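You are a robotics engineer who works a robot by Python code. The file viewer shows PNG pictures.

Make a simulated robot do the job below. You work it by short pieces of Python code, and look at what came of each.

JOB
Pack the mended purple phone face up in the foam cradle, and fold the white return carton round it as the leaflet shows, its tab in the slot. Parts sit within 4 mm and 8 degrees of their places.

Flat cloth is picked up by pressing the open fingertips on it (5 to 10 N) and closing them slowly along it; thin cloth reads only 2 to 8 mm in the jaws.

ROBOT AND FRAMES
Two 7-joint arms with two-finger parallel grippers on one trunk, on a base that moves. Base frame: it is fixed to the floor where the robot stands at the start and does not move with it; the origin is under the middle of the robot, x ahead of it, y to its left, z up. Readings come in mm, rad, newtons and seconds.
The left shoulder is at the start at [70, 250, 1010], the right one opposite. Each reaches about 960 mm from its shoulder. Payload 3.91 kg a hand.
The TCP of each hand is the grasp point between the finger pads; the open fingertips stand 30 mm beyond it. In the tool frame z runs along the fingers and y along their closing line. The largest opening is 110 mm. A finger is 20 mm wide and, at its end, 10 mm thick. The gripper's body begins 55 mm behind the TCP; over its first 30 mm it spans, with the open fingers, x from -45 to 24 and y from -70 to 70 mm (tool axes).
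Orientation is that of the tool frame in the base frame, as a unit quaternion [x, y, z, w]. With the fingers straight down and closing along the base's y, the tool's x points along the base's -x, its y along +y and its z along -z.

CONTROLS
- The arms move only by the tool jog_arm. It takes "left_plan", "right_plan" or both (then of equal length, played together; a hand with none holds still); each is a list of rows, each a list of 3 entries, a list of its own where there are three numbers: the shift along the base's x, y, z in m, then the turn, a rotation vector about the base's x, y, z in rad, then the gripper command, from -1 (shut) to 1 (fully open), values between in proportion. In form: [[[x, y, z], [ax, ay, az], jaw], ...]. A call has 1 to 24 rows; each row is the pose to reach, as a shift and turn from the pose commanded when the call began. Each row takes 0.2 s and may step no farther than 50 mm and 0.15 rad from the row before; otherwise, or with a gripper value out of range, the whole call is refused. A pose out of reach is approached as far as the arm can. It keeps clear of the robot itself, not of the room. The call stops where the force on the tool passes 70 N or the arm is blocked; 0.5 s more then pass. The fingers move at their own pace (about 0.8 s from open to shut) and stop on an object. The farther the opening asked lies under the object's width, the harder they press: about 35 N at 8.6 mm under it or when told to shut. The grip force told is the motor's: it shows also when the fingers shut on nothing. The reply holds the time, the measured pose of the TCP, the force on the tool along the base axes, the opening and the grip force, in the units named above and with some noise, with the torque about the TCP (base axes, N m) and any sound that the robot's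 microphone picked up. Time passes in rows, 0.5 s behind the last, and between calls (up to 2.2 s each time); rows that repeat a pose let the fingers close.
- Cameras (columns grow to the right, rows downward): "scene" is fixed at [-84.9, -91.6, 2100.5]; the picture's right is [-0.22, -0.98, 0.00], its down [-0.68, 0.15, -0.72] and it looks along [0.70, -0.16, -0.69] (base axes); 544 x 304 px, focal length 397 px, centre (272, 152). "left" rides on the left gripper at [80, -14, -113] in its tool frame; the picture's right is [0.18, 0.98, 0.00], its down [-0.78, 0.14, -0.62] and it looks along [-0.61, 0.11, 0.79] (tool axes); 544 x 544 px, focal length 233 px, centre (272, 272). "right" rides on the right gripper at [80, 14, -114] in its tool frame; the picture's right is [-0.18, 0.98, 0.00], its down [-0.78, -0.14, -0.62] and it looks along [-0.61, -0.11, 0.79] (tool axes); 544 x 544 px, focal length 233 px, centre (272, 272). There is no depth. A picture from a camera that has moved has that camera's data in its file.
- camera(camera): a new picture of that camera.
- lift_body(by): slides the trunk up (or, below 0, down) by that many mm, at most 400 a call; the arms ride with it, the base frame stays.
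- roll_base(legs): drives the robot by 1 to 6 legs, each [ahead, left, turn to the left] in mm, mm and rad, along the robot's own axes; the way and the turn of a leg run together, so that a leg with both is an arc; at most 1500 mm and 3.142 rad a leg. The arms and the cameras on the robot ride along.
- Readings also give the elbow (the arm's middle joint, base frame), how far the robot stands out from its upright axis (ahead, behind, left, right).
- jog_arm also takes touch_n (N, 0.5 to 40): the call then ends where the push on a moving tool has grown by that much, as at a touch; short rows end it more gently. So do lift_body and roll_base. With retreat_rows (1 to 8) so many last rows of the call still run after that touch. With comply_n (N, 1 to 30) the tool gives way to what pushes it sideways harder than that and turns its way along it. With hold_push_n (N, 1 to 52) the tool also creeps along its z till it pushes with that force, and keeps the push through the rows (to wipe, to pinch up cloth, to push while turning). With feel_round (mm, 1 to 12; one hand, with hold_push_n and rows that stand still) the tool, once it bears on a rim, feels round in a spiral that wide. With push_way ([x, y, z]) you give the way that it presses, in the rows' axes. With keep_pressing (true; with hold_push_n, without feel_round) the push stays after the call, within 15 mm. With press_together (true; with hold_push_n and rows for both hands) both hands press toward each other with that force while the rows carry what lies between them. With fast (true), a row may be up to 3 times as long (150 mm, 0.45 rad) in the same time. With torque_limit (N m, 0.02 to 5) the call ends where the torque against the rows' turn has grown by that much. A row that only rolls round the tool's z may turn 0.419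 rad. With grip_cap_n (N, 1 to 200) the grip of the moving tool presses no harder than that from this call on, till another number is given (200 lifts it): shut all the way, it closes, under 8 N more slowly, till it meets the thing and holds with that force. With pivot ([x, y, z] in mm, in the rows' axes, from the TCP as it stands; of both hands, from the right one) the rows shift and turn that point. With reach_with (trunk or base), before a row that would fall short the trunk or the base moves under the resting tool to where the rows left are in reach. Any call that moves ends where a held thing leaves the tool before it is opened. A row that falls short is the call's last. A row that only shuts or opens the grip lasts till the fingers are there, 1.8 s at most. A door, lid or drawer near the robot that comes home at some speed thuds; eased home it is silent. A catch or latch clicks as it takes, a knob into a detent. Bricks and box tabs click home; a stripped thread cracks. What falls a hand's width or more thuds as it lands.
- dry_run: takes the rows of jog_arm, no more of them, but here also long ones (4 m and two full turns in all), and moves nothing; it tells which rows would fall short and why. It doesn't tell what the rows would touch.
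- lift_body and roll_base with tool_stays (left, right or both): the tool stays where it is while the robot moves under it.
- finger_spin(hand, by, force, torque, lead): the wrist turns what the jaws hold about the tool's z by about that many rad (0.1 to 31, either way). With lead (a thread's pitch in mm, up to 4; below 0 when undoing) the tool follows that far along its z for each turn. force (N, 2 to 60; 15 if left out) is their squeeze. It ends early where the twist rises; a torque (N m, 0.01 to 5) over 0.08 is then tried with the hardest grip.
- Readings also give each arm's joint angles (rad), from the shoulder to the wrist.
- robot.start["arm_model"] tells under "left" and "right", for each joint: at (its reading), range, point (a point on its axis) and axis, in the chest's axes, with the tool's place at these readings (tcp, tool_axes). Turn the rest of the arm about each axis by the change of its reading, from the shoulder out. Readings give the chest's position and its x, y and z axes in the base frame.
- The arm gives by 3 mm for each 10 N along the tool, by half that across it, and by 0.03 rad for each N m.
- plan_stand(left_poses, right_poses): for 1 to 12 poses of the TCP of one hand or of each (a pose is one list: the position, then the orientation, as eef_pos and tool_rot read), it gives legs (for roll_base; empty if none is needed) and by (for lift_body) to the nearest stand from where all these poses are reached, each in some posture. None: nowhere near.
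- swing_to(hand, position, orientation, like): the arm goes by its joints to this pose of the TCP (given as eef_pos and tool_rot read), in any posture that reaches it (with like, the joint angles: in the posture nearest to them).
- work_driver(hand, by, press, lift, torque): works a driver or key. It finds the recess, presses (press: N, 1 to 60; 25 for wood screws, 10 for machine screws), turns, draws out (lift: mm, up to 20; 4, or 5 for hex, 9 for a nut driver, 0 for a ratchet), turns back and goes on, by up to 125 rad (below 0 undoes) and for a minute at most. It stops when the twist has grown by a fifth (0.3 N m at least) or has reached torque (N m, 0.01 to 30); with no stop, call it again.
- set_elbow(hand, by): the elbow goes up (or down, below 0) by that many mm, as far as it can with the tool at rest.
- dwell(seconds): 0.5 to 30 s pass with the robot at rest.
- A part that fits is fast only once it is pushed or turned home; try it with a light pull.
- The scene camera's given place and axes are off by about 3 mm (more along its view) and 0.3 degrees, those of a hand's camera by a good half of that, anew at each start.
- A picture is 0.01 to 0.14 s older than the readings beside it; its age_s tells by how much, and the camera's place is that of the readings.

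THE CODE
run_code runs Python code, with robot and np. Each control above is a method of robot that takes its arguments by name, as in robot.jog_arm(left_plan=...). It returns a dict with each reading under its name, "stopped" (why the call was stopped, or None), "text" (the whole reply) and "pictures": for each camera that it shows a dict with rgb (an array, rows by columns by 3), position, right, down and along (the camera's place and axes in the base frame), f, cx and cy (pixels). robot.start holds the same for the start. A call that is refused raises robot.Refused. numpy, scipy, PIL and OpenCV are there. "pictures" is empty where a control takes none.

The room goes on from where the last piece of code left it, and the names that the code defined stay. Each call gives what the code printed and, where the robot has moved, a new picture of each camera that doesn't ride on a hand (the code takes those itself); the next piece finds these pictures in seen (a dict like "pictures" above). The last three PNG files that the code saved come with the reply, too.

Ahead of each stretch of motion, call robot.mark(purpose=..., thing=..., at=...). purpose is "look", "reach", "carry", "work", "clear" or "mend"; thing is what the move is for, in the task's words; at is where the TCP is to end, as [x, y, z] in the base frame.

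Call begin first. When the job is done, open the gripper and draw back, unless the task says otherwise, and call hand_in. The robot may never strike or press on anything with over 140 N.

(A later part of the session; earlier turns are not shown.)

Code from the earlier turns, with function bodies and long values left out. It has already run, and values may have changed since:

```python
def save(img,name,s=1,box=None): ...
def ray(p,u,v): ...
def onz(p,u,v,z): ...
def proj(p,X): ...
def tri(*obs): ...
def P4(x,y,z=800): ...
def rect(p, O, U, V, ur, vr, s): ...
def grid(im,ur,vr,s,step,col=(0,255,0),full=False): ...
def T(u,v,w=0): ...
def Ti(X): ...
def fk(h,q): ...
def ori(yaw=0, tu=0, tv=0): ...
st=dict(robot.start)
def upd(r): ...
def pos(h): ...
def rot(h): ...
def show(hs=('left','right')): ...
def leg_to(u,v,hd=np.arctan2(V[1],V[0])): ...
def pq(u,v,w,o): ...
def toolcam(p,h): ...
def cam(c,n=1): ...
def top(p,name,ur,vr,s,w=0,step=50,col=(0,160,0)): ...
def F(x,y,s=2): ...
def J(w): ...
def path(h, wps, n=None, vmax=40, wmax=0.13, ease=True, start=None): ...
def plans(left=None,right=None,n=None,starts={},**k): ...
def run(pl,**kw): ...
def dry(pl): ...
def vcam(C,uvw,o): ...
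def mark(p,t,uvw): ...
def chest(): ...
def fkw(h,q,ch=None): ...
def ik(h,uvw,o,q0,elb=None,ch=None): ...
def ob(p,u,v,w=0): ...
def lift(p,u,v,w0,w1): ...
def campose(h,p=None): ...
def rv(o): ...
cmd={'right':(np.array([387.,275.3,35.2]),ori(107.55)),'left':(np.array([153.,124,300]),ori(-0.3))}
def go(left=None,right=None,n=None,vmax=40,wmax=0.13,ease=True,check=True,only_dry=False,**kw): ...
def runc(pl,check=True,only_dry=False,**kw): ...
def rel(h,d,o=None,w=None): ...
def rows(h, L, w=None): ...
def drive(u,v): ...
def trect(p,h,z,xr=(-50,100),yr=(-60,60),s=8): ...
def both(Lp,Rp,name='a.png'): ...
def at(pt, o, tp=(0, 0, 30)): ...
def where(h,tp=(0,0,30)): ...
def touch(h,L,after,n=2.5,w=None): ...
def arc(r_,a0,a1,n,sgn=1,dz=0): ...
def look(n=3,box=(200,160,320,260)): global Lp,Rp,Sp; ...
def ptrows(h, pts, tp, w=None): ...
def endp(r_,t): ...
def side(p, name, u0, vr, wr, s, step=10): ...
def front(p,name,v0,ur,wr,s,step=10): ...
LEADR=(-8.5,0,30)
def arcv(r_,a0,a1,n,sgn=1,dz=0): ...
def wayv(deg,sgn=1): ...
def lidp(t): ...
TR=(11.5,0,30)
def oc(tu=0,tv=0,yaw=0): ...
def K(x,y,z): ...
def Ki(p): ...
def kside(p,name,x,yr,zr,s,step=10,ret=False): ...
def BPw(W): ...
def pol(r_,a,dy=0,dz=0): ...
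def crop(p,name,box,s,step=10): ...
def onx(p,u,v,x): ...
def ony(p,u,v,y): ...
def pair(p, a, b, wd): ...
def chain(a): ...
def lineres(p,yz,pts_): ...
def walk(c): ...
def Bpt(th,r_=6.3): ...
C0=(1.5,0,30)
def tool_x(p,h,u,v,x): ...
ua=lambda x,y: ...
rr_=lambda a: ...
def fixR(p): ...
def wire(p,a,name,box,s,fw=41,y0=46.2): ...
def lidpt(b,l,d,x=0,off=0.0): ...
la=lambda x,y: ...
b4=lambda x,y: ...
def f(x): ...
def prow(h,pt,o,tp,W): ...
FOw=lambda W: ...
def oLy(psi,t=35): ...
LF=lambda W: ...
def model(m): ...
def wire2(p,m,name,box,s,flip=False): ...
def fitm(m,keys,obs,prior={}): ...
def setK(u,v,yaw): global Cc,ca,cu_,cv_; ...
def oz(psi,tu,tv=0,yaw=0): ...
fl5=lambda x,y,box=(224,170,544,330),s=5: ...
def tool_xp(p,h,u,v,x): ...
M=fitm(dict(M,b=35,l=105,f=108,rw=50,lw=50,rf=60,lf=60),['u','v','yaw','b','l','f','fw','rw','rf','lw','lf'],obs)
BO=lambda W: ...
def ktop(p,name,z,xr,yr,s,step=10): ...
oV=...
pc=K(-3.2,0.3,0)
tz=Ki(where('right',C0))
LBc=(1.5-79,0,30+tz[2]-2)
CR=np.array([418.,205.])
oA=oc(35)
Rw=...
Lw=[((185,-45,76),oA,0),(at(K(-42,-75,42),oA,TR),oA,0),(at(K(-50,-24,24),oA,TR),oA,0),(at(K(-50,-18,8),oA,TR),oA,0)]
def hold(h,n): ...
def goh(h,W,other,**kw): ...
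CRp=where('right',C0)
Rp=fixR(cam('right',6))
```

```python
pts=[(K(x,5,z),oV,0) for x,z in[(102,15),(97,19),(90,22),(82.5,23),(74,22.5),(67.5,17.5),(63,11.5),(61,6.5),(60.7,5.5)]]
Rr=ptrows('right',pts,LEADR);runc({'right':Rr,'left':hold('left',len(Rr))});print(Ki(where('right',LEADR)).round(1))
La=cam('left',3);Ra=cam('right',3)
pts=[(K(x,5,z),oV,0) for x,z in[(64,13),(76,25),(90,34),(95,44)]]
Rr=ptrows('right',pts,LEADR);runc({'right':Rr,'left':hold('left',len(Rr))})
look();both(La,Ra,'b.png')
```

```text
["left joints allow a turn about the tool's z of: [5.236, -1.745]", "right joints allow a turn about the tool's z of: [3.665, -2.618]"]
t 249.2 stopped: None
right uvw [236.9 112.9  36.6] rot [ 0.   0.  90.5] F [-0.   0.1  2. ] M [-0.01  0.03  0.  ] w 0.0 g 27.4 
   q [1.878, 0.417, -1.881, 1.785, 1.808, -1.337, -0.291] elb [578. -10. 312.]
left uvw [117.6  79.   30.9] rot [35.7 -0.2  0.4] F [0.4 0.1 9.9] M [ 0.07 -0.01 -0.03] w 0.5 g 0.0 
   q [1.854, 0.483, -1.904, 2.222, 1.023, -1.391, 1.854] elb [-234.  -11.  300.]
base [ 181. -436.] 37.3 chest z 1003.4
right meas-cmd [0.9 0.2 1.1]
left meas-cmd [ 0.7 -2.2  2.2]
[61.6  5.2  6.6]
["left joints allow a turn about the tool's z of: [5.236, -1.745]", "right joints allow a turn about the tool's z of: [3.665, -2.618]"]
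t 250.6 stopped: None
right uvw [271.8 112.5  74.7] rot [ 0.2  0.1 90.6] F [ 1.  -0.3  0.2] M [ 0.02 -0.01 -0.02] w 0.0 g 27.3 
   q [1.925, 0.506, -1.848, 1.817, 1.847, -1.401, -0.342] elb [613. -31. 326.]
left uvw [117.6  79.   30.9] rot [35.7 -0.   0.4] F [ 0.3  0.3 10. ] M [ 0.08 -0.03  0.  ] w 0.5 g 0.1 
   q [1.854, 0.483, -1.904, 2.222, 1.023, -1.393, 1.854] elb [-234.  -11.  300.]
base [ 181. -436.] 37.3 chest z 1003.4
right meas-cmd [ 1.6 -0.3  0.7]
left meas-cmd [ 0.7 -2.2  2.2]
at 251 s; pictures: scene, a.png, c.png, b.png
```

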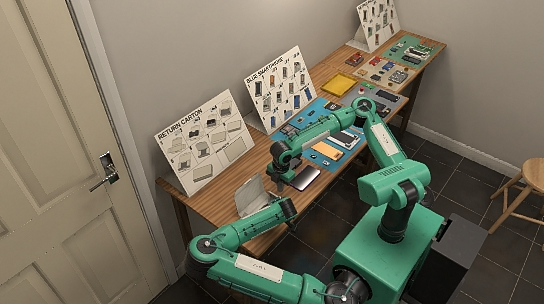

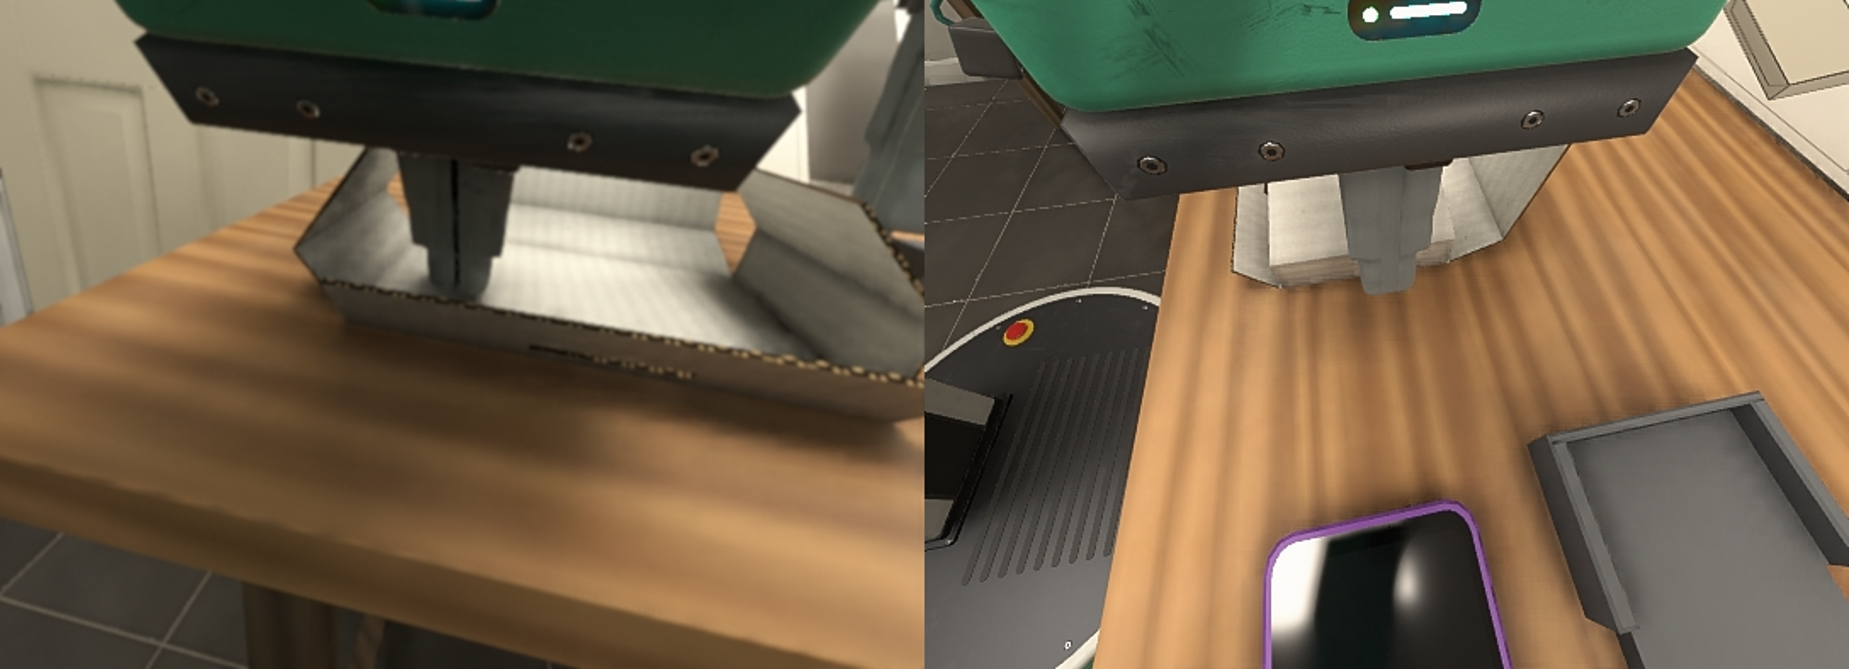

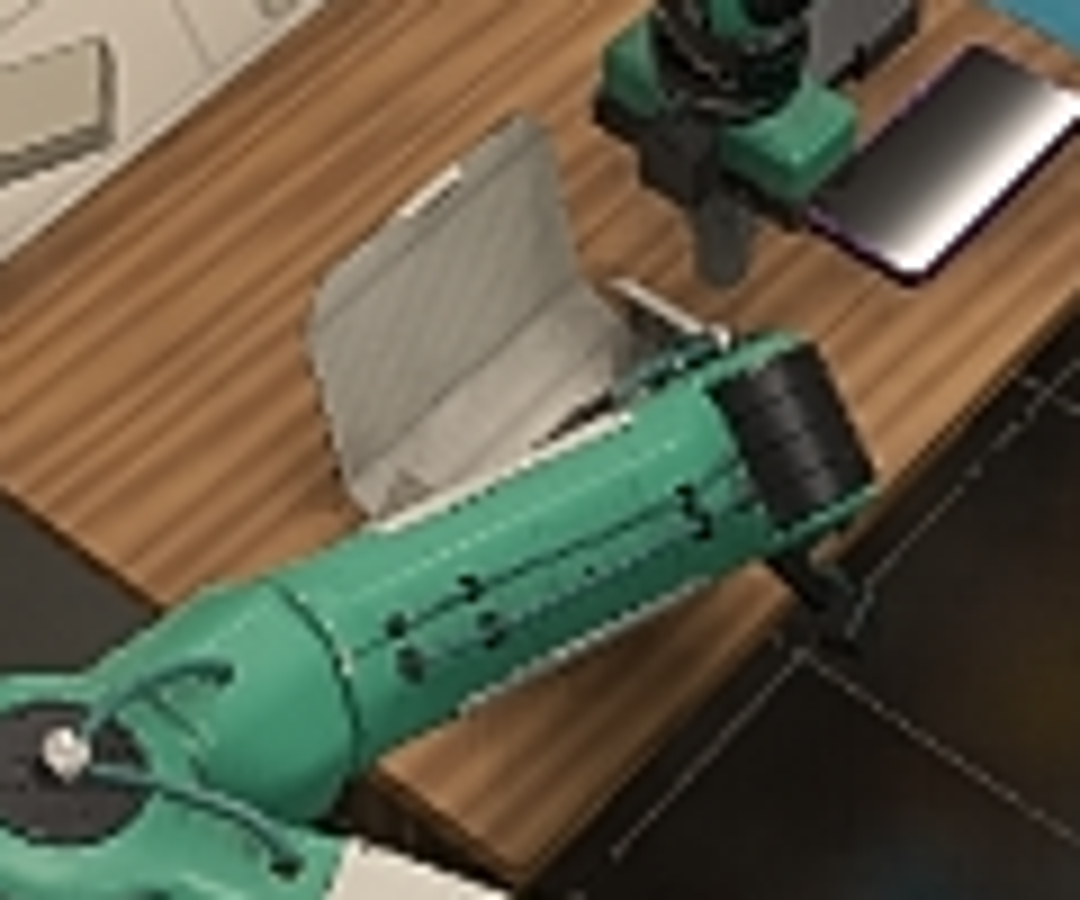

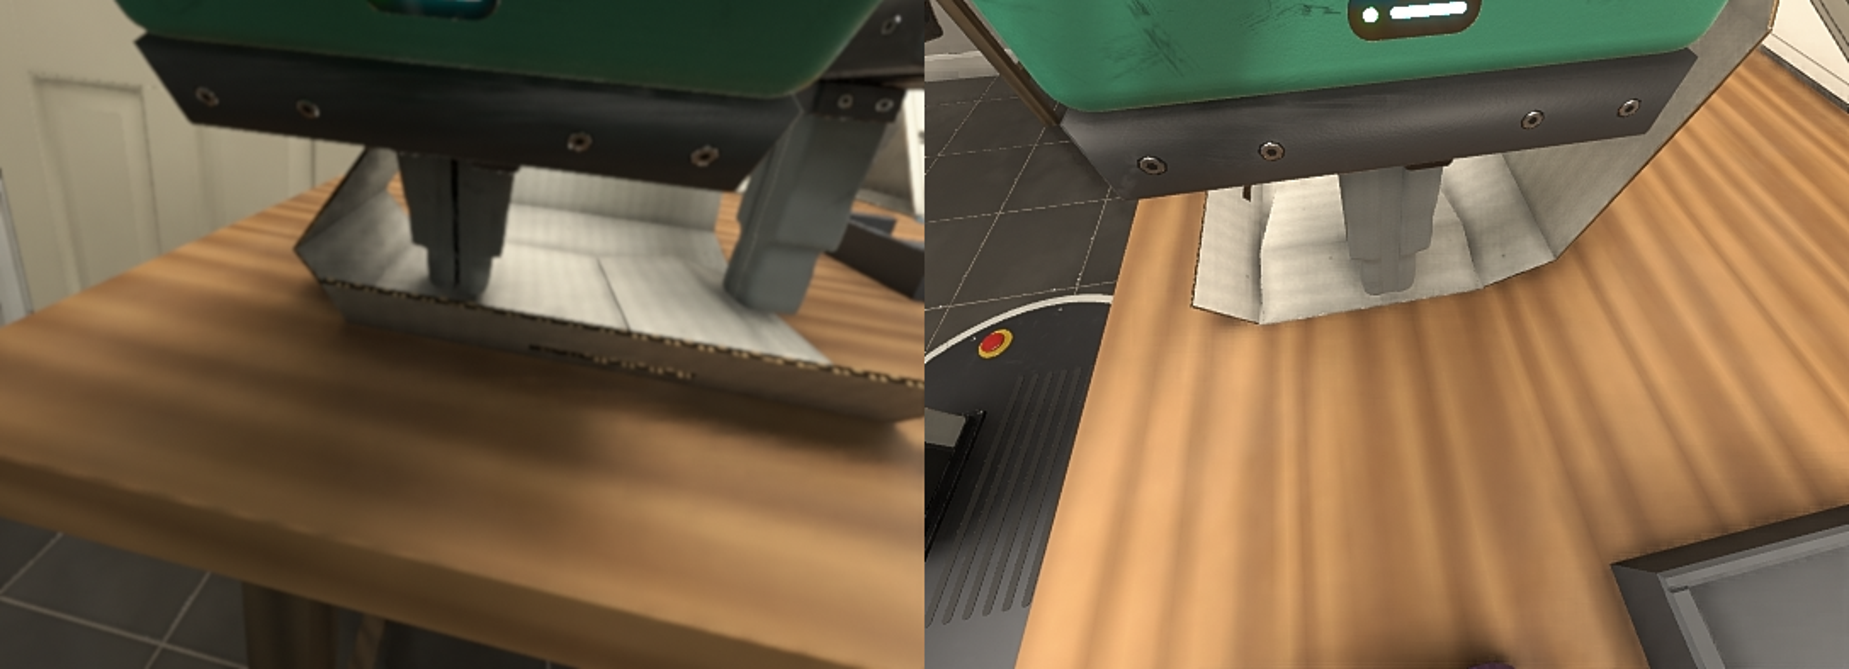

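```python
Lp=cam('left',8);Rp=fixR(cam('right',6));Sp=cam('scene',8)
obs=[(Rp,'WbR',ua(1452,238)),(Rp,'WfR',ua(1270,265)),(Rp,'B0R',ua(1447,262)),(Rp,'F0R',ua(1279,288)),(Rp,'F1R',ua(1232,270)),(Rp,'HR',ua(1502,240)),(Rp,('HR','CR'),ua(1568,146)),
(Lp,'B0R',la(730,274)),(Lp,'WbR',la(756,226)),(Lp,'TfR',la(862,201)),(Lp,('TfR','WfR'),la(922,288)),(Lp,'F0L',la(347,320)),(Lp,'F1L',la(321,282)),(Lp,'WfL',la(296,248)),(Lp,'HR',la(716,229)),(Sp,'TbR',(200+615/9,160+285/9))]
M=fitm(dict(M,u=167,v=107,yaw=0,b=42,l=80,f=82,rw=80,rf=50),['u','v','yaw','b','l','fw','rw','rf','lw'],obs);M['f']=M['l']+2
wire2(Lp,M,'a.png',(0,120,400,330),4,True);wire2(Sp,M,'c.png',(225,165,300,230),14)
for k in('WfR','TbR','TbL','HR','ER','tR'): print(k,Ki(Ti(model(M)[k])).round(1))
```

```text
{'u': 165.9, 'v': 104.5, 'yaw': 0.9, 'b': 28.4, 'l': 77.9, 'f': 82.0, 't': 87.0, 'fw': 52.7, 'rw': 83.9, 'rf': 48.6, 'lw': 50.6, 'lf': 58.4} [-1.4  1.5  0.1 -0.1 -1.   1.5 -0.   0.   0.9 -1.1  0.2  1.9  0.  -1.6
 -1.3 -2.   0.6  0.7  1.   0.6  0.2 -0.6  0.   0.7  0.3  0.5  0.2 -1.1
 -1.2 -0.2]
WfR [ 84.4 -46.4  29.7]
TbR [57.1 32.8 59.8]
TbL [-80.4  31.3  57.5]
HR [80.  71.6 16. ]
ER [ 65.8  95.  129. ]
tR [ 15.1  84.9 131.2]
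at 251 s; pictures: a.png, c.png
```

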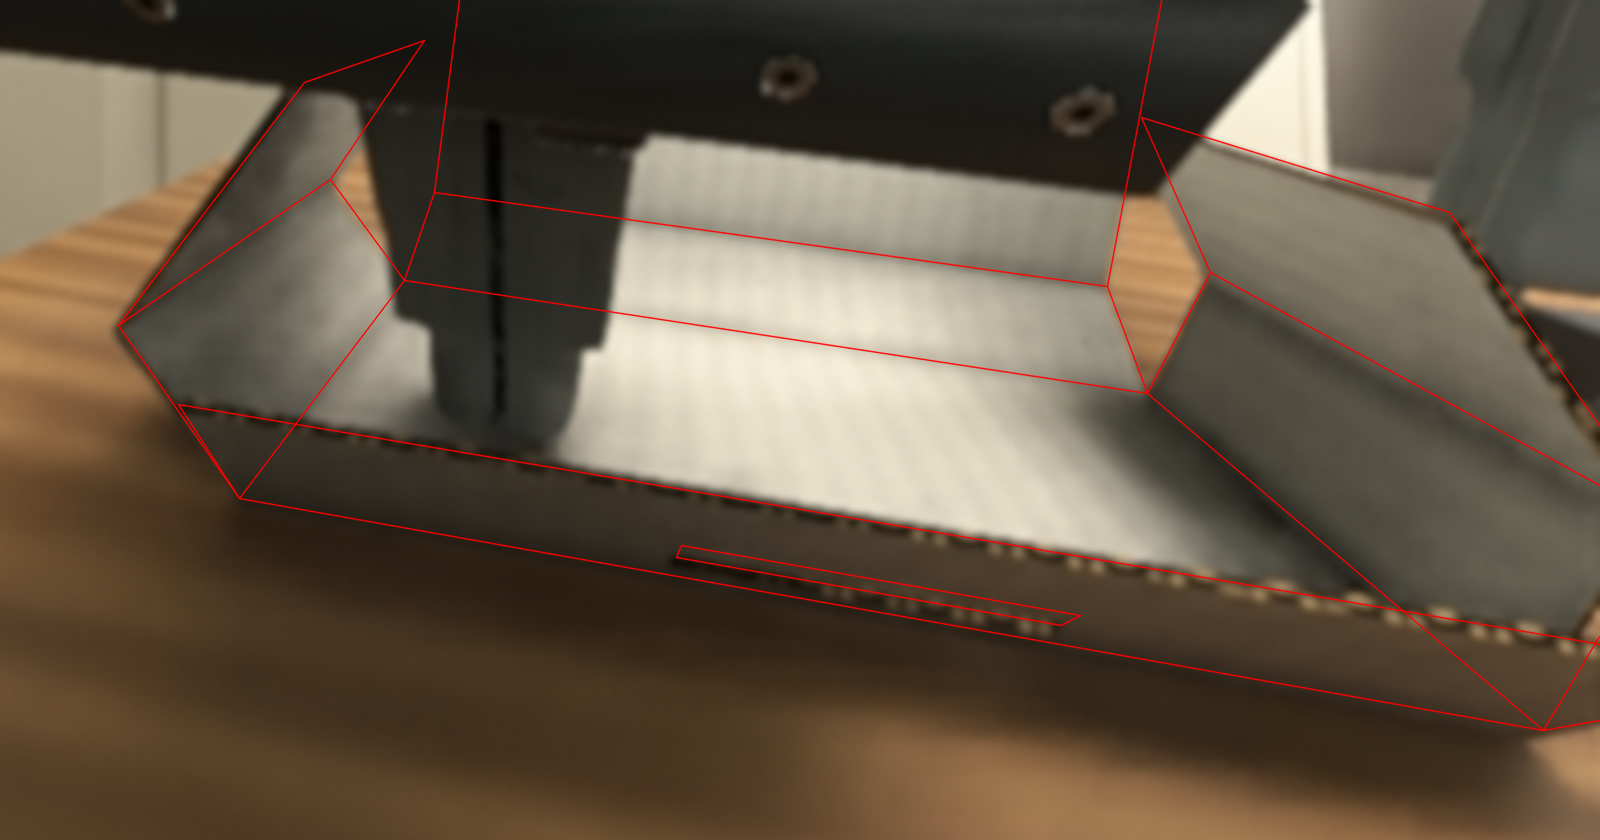

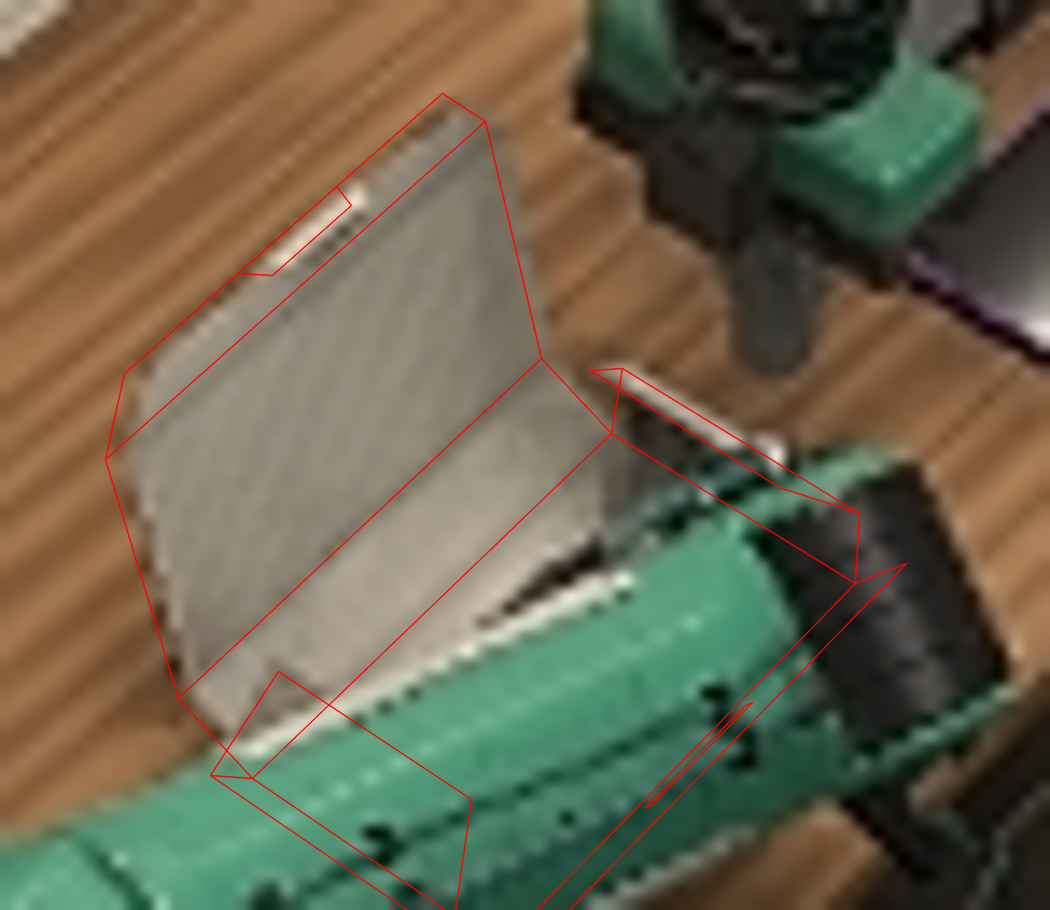

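```python
setK(166.6,105.6,0.6);oV=oc(0,0,90);oA=oc(35);oA2=oc(35,-10)
TI=(11.5,-10,30)
mark('mend','white return carton',at(K(36,22,0),oV,C0))
goh('right',[(at(K(98,10,68),oV,C0),oV,0),(at(K(55,18,72),oV,C0),oV,0),(at(K(36,22,52),oV,C0),oV,0),(at(K(36,22,7),oV,C0),oV,0)],'left',vmax=28)
runc({'right':rows('right',[(0,0,-4),(0,0,-7),(0,0,-8.5)]),'left':hold('left',3)})
mark('mend','left side wall of the white return carton',at(K(-61,-12,5.5),oA2,TI))
if st['right_wrist_force'][2]>5:
    goh('left',[(at(K(-44,-18,48),oA,TI),oA,0),(at(K(-66,-16,68),oc(35,-3),TI),oc(35,-3),0),(at(K(-98,-13,62),oc(35,-8),TI),oc(35,-8),0),(at(K(-110,-12,38),oA2,TI),oA2,0),(at(K(-108,-12,13),oA2,TI),oA2,0)],'right',vmax=28)
look();print(Ki(where('left',TI)).round(1))
```

```text
["left joints allow a turn about the tool's z of: [5.236, -1.745]", "right joints allow a turn about the tool's z of: [3.665, -2.618]"]
t 252.5 stopped: None
right uvw [201.  130.9  38.6] rot [ 0.   0.  90.6] F [ 0.8 -0.3 -0.8] M [-0.02 -0.04  0.  ] w 0.0 g 27.1 
   q [1.854, 0.325, -1.859, 1.677, 1.819, -1.353, -0.3] elb [544.   7. 307.]
left uvw [117.6  79.   30.9] rot [35.7 -0.2  0.4] F [0.7 0.2 9.6] M [ 0.11  0.01 -0.03] w 0.5 g 0.1 
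   q [1.854, 0.483, -1.902, 2.222, 1.025, -1.393, 1.854] elb [-234.  -11.  300.]
base [ 181. -436.] 37.3 chest z 1001.8
right meas-cmd [0.1 2.9 1.6]
left meas-cmd [ 0.7 -2.2  2.2]
["left joints allow a turn about the tool's z of: [5.236, -1.745]", "right joints allow a turn about the tool's z of: [3.665, -2.618]"]
t 253.3 stopped: None
right uvw [203.1 130.   31.4] rot [ 0.   0.  90.6] F [-0.8  0.8  4.8] M [ 0.03  0.   -0.06] w 0.0 g 27.0 
   q [1.852, 0.323, -1.874, 1.684, 1.813, -1.335, -0.295] elb [542.   4. 304.]
left uvw [117.5  79.   30.9] rot [35.7 -0.2  0.4] F [0.5 0.4 9.2] M [ 0.07 -0.07 -0.01] w 0.5 g 0.1 
   q [1.852, 0.483, -1.904, 2.222, 1.021, -1.391, 1.855] elb [-234.  -11.  300.]
base [ 181. -436.] 37.3 chest z 1003.3
right meas-cmd [2.2 2.  2.9]
left meas-cmd [ 0.5 -2.3  2.2]
[-39.2 -18.   -0.1]
at 253 s; pictures: scene, a.png, c.png
```

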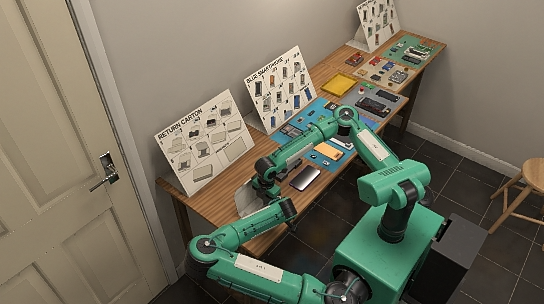

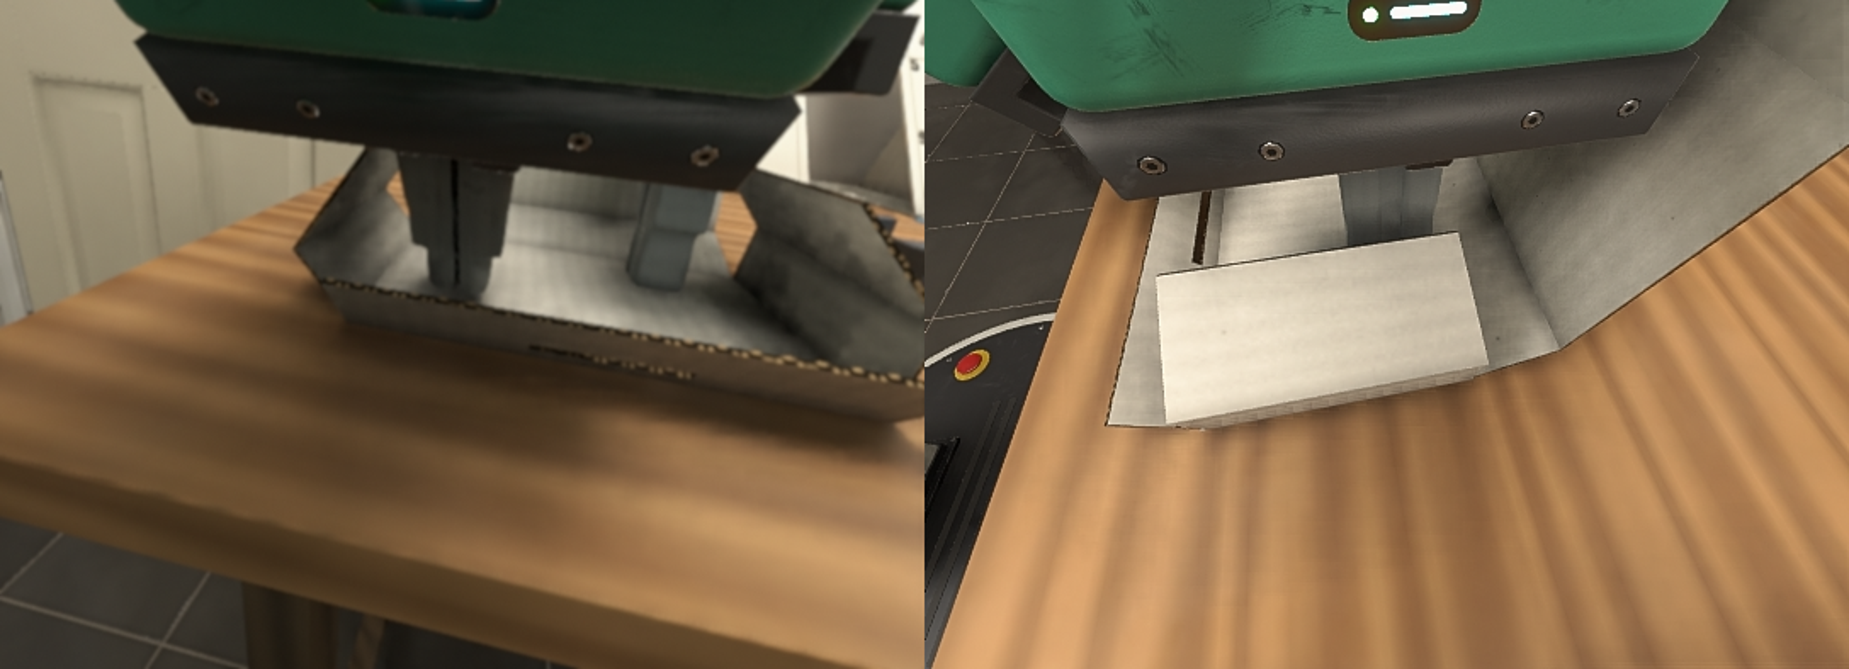

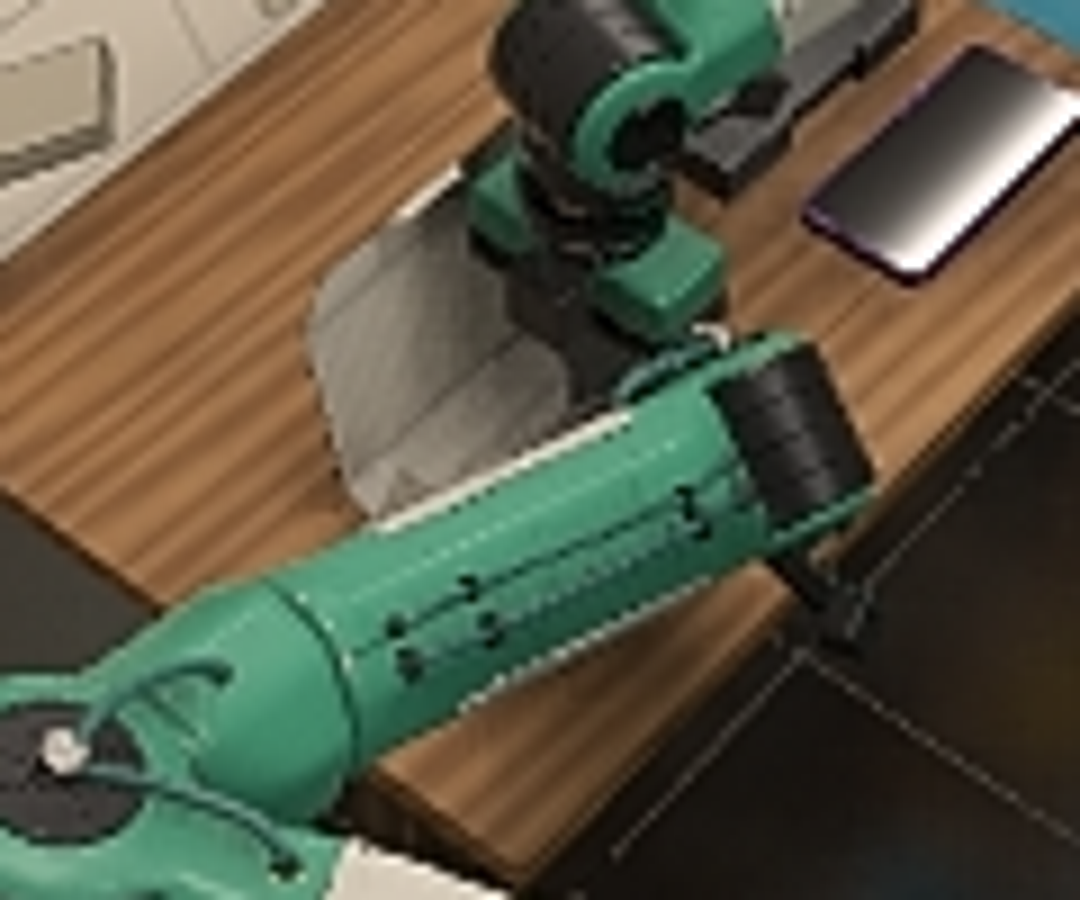

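```python
W_=[(at(K(-44,-18,48),oA,TI),oA,0),(at(K(-66,-16,68),oc(35,-3),TI),oc(35,-3),0),(at(K(-98,-13,62),oc(35,-8),TI),oc(35,-8),0),(at(K(-111,-12,38),oA2,TI),oA2,0),(at(K(-108,-12,12),oA2,TI),oA2,0)]
pl=plans(left=W_,starts=cmd,vmax=28);pl['right']=rows('right',[(0,0,-1.8)]*len(pl['left']));runc(pl)
look();print(Ki(where('left',TI)).round(1))
```

```text
["left joints allow a turn about the tool's z of: [5.236, -1.396]", "right joints allow a turn about the tool's z of: [3.665, -2.618]"]
t 255.9 stopped: None
left uvw [44.5 83.8 39.3] rot [35.4 -9.7  3.4] F [-0.6 -0.3  0.3] M [-0.01  0.01 -0.02] w 0.5 g 0.0 
   q [1.831, 0.799, -1.89, 2.321, 0.956, -1.211, 1.751] elb [-337.  -80.  273.]
right uvw [203.  130.   31.3] rot [ 0.   0.  90.6] F [-0.5 -1.1  8.8] M [0.   0.04 0.03] w 0.0 g 27.6 
   q [1.852, 0.325, -1.873, 1.684, 1.813, -1.337, -0.295] elb [544.   4. 303.]
base [ 181. -436.] 37.3 chest z 1003.0
left meas-cmd [ 1.  -0.7 -1.7]
right meas-cmd [2.1 2.1 4.6]
[-107.   -12.5   10.4]
at 256 s; pictures: scene, a.png, c.png
```

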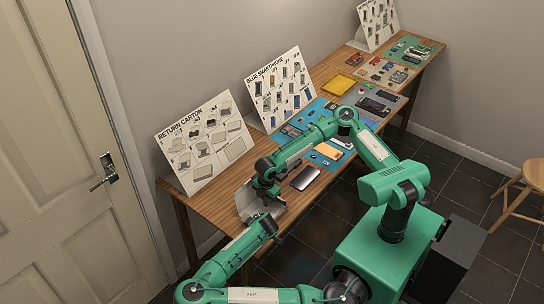

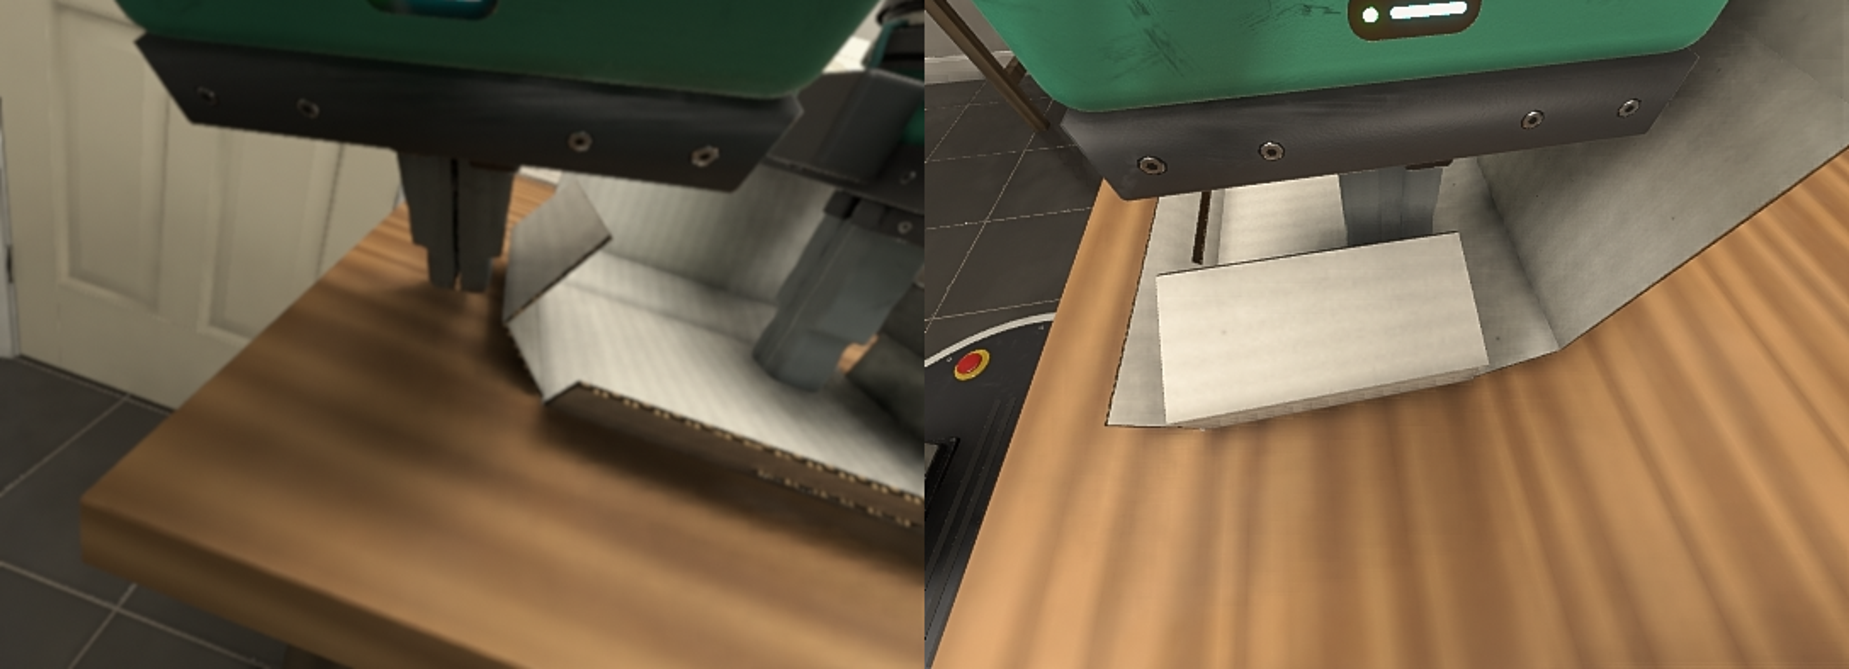

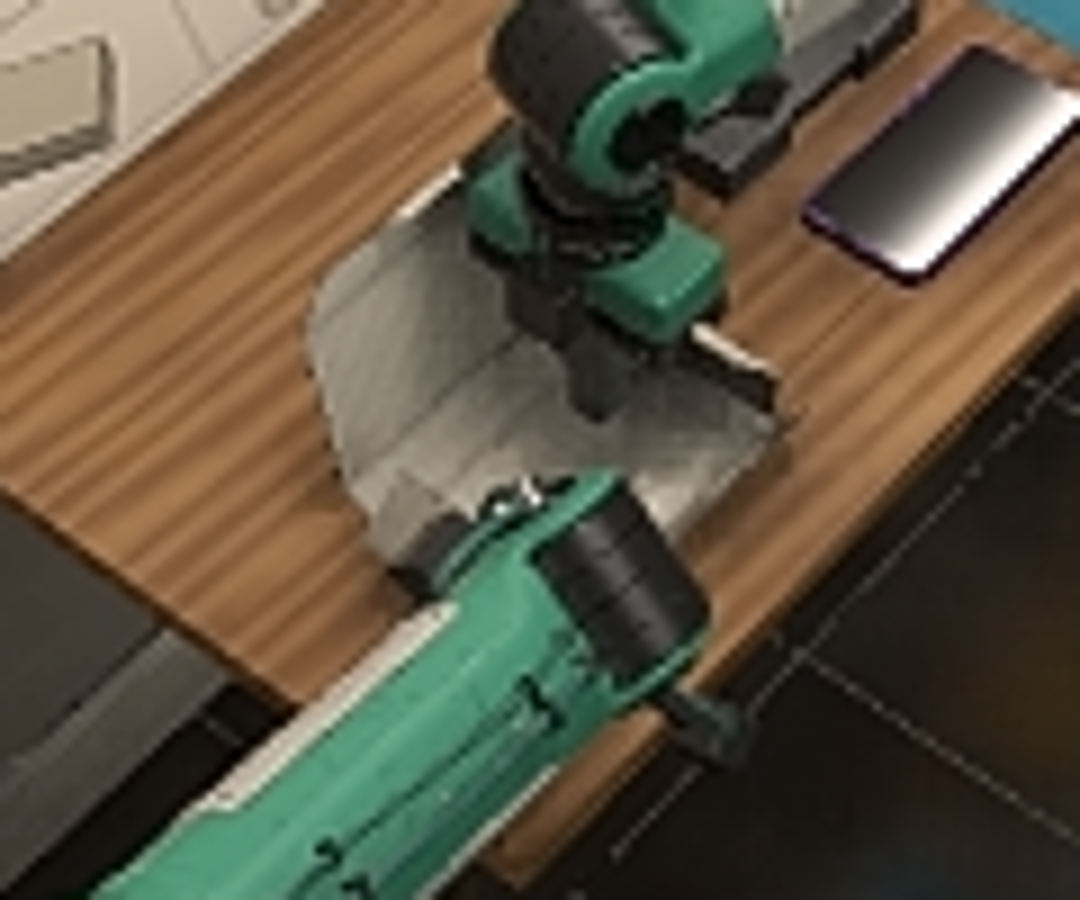

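```python
pts=[(K(-x,-12,z),oA2,0) for x,z in[(101,13),(96,17.5),(89,20.5),(81.5,21.5),(73,21),(66.5,16),(62,10),(60.3,5.3),(60,4.3)]]
Lr=ptrows('left',pts,TI);runc({'left':Lr,'right':hold('right',len(Lr))});print(Ki(where('left',TI)).round(1))
La=cam('left',3);Ra=cam('right',1)
pts=[(K(-x,-12,z),oA2,0) for x,z in[(63,12),(75,24),(89,34),(93,46)]]
Lr=ptrows('left',pts,TI);runc({'left':Lr,'right':hold('right',len(Lr))})
look();both(La,Ra,'b.png')
```

```text
["left joints allow a turn about the tool's z of: [5.411, -1.92]", "right joints allow a turn about the tool's z of: [3.665, -2.618]"]
t 258.0 stopped: None
left uvw [93.9 81.7 34.8] rot [35.6 -9.6  3.4] F [ 0.7 -1.4  4.3] M [-0.01 -0.02 -0.01] w 0.4 g 0.0 
   q [1.808, 0.649, -1.869, 2.278, 0.948, -1.258, 1.85] elb [-293.  -39.  273.]
right uvw [203.  130.   31.3] rot [ 0.   0.  90.6] F [-0.4  0.6  7.1] M [ 0.02 -0.    0.01] w 0.0 g 27.6 
   q [1.852, 0.325, -1.873, 1.684, 1.813, -1.337, -0.297] elb [544.   5. 305.]
base [ 181. -436.] 37.3 chest z 1001.9
left meas-cmd [ 2.3 -3.3  1.5]
right meas-cmd [2.1 2.1 4.6]
[-57.6 -15.    5.9]
["left joints allow a turn about the tool's z of: [5.061, -1.396]", "right joints allow a turn about the tool's z of: [3.665, -2.618]"]
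t 259.3 stopped: None
left uvw [59.5 84.  75.1] rot [35.5 -9.8  3.4] F [0.2 0.4 0.4] M [ 0.    0.04 -0.01] w 0.5 g 0.2 
   q [1.895, 0.759, -1.845, 2.306, 1.065, -1.241, 1.742] elb [-327.  -72.  295.]
right uvw [203.  130.   31.3] rot [ 0.   0.  90.6] F [0.5 0.1 8. ] M [-0.01 -0.02 -0.01] w 0.0 g 27.0 
   q [1.85, 0.325, -1.873, 1.684, 1.812, -1.335, -0.295] elb [547.   4. 306.]
base [ 181. -436.] 37.3 chest z 1003.5
left meas-cmd [ 1.  -0.7  0.1]
right meas-cmd [2.1 2.1 4.6]
at 259 s; pictures: scene, a.png, c.png, b.png
```

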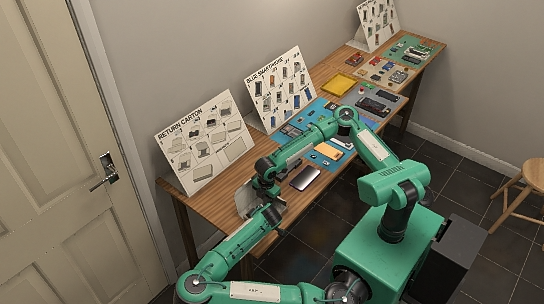

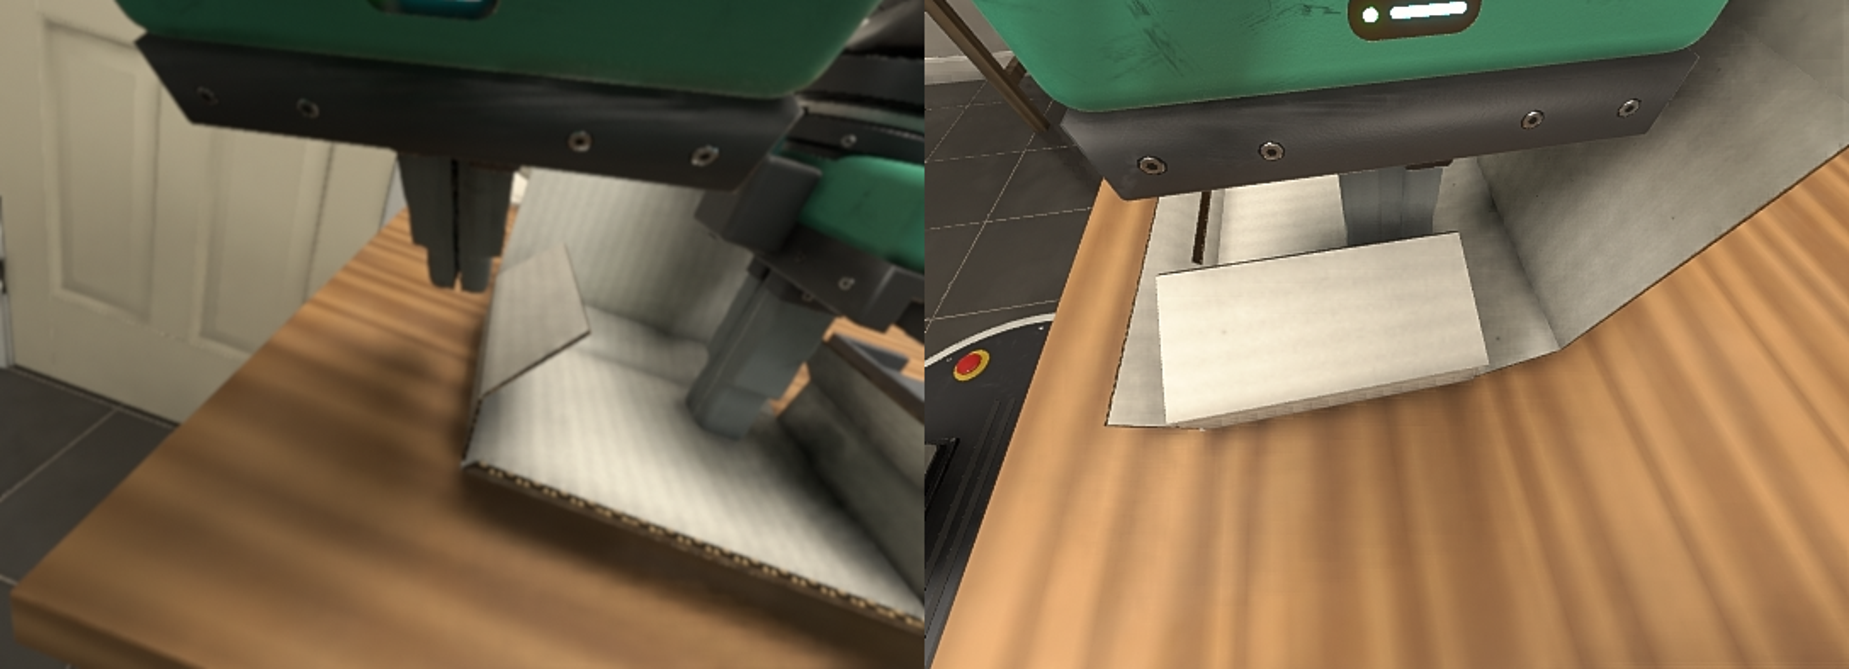

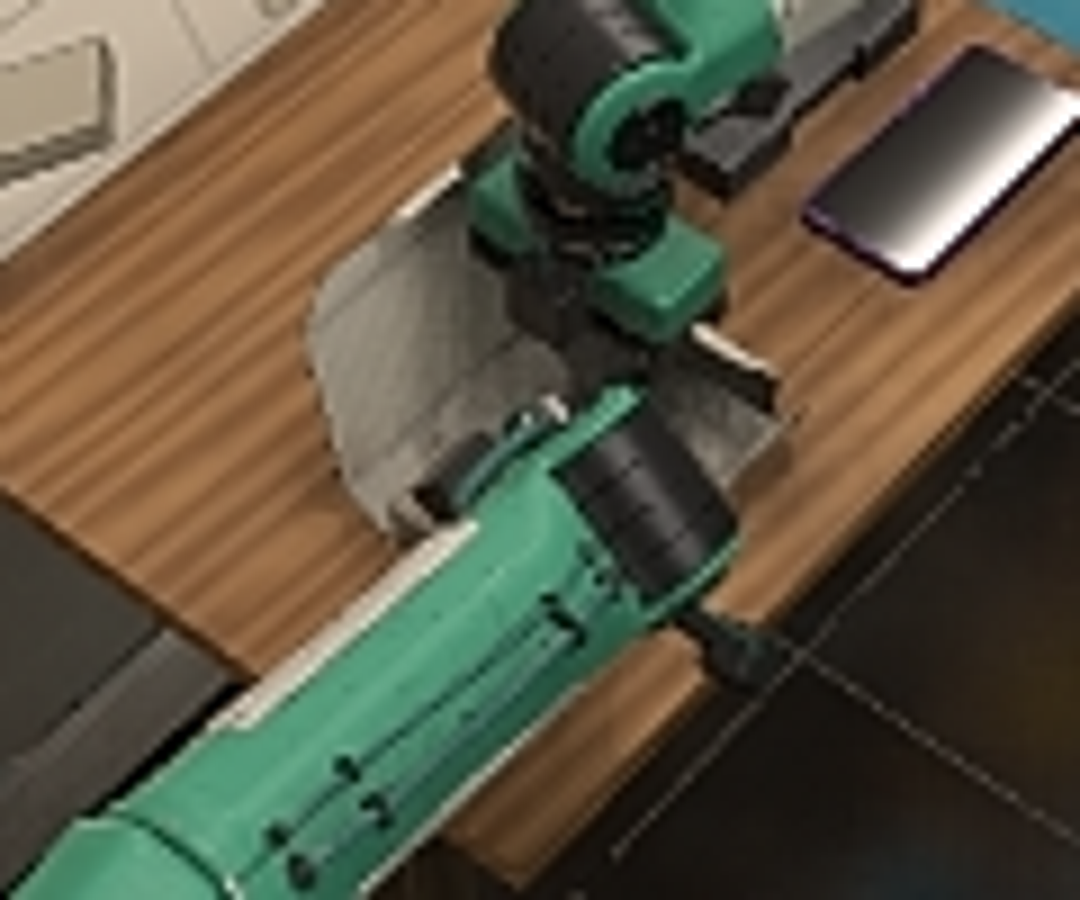

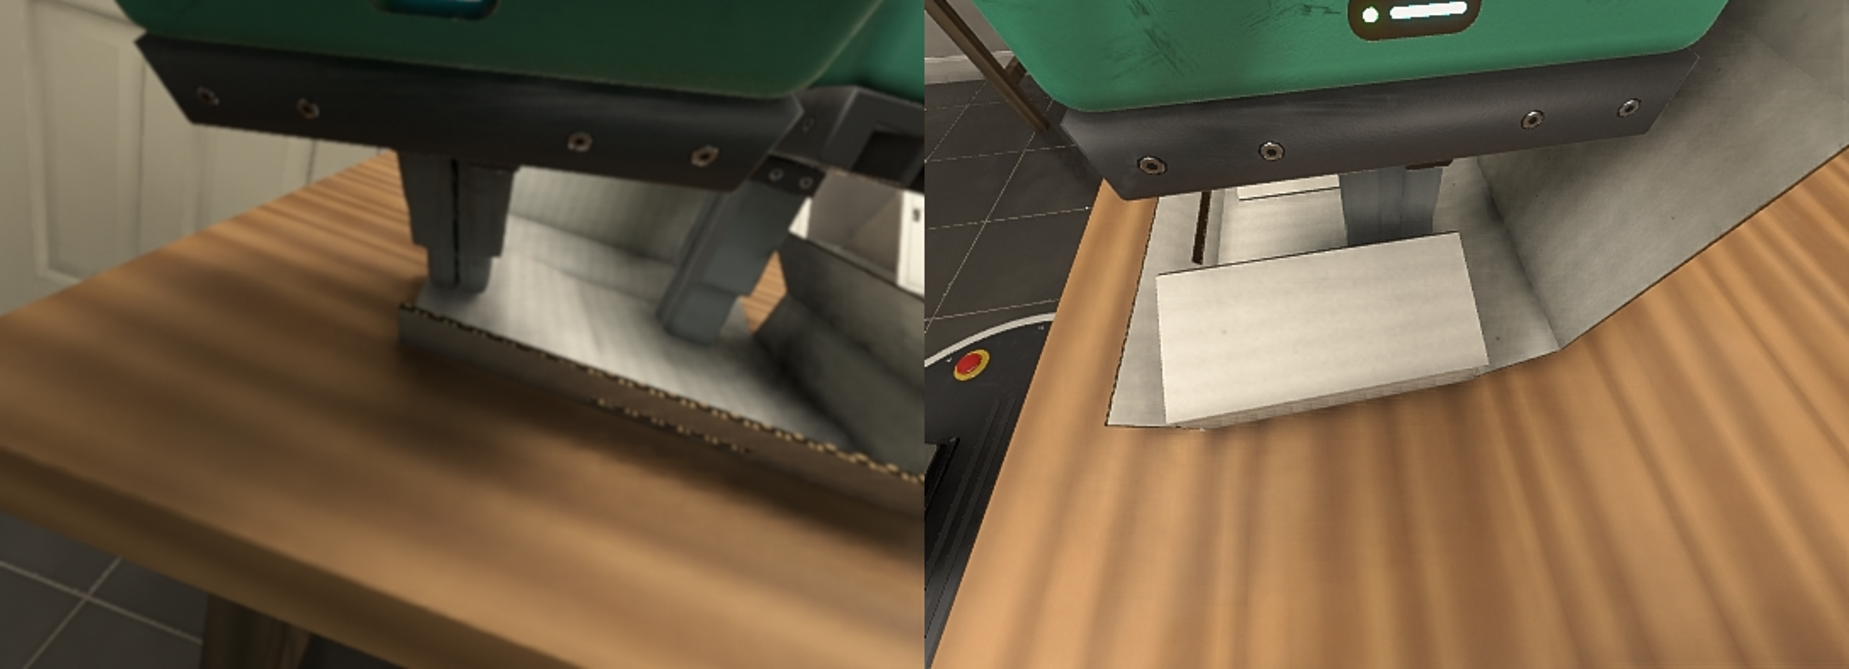

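```python
Lp=cam('left',8)
F0=ony(Lp,*la(464,462),-46.2);Wf=ony(Lp,*la(481,397),-44.5);Tf=ony(Lp,*la(590,331),-36);Tb=ony(Lp,*la(564,242),36)
print(F0.round(1),Wf.round(1),Tf.round(1),Tb.round(1))
def pairy(p,a,b):
    o=Ki(Ti(np.array(p['position'])));ds=[Ki(Ti(np.array(p['position'])+ray(p,*q_)[1]))-o for q_ in(a,b)]
    return o,ds
for yy in(35,37,39,41): print(yy,ony(Lp,*la(590,331),-yy).round(1),ony(Lp,*la(564,242),yy).round(1))
Rp=fixR(cam('right',6))
for yy in(35,37,39,41): print(yy,ony(Rp,*ua(1157,275),-yy).round(1),ony(Rp,*ua(1459,232),yy).round(1))
print(ony(Rp,*ua(1166,423),-44.5).round(1),ony(Rp,*ua(1489,364),44.5).round(1))
```

```text
[-82.  -46.2   4.2] [-84.  -44.5  30.1] [-58.1 -36.   60. ] [-59.3  36.   61.9]
35 [-57.7 -35.   59.5] [-59.5  35.   62.2]
37 [-58.5 -37.   60.6] [-59.1  37.   61.6]
39 [-59.3 -39.   61.7] [-58.6  39.   60.9]
41 [-60.  -41.   62.8] [-58.2  41.   60.3]
35 [ 61.8 -35.   62.7] [68.8 35.  72.3]
37 [ 59.4 -37.   59. ] [65.  37.  66.4]
39 [ 57.  -39.   55.3] [61.3 39.  60.6]
41 [ 54.6 -41.   51.5] [57.6 41.  54.7]
[ 85.3 -44.5  26.6] [87.2 44.5 30.6]
at 259 s; pictures: none, as the robot has not moved
```

```python
TC=(11.5,0,30)
mark('mend','left side flap of the white return carton',at(K(-86,-8,33),oc(35,-32),TC))
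pts=[(K(x,-8,z),oc(35,-l_),W) for x,z,l_,W in[(-99,61,10,6),(-85,68,10,30),(-71,67,10,44),(-68,55,10,44),(-68,36,10,44),(-69,26,10,44),(-73,27,10,34),(-77,30,10,23),(-81,32,11,12),(-84.5,33,13,0),(-85.3,33,20,0),(-85.7,32.7,27,0),(-86,32.5,32,0)]]
Lr=ptrows('left',pts,TC);runc({'left':Lr,'right':hold('right',len(Lr))});print(Ki(where('left',TC)).round(1))
look()
```

```text
["left joints allow a turn about the tool's z of: [5.585, -2.443]", "right joints allow a turn about the tool's z of: [3.665, -2.618]"]
t 262.3 stopped: None
left uvw [65. 89. 58.] rot [ 34.6 -30.9  10.1] F [-0.3  0.1 -1.8] M [ 0.06  0.07 -0.03] w 1.2 g 34.8 
   q [1.731, 0.922, -1.791, 2.328, 0.89, -0.918, 1.871] elb [-372. -109.  240.]
right uvw [202.8 130.3  31.4] rot [ 0.   0.  90.5] F [ 0.7 -0.6  8.7] M [-0.03  0.05 -0.03] w 0.0 g 27.0 
   q [1.852, 0.325, -1.873, 1.684, 1.813, -1.337, -0.295] elb [547.   4. 306.]
base [ 181. -436.] 37.3 chest z 1003.3
left meas-cmd [ 0.7  0.2 -0.9]
right meas-cmd [1.9 2.4 4.7]
[-85.2  -7.6  31.6]
at 262 s; pictures: scene, a.png, c.png
```

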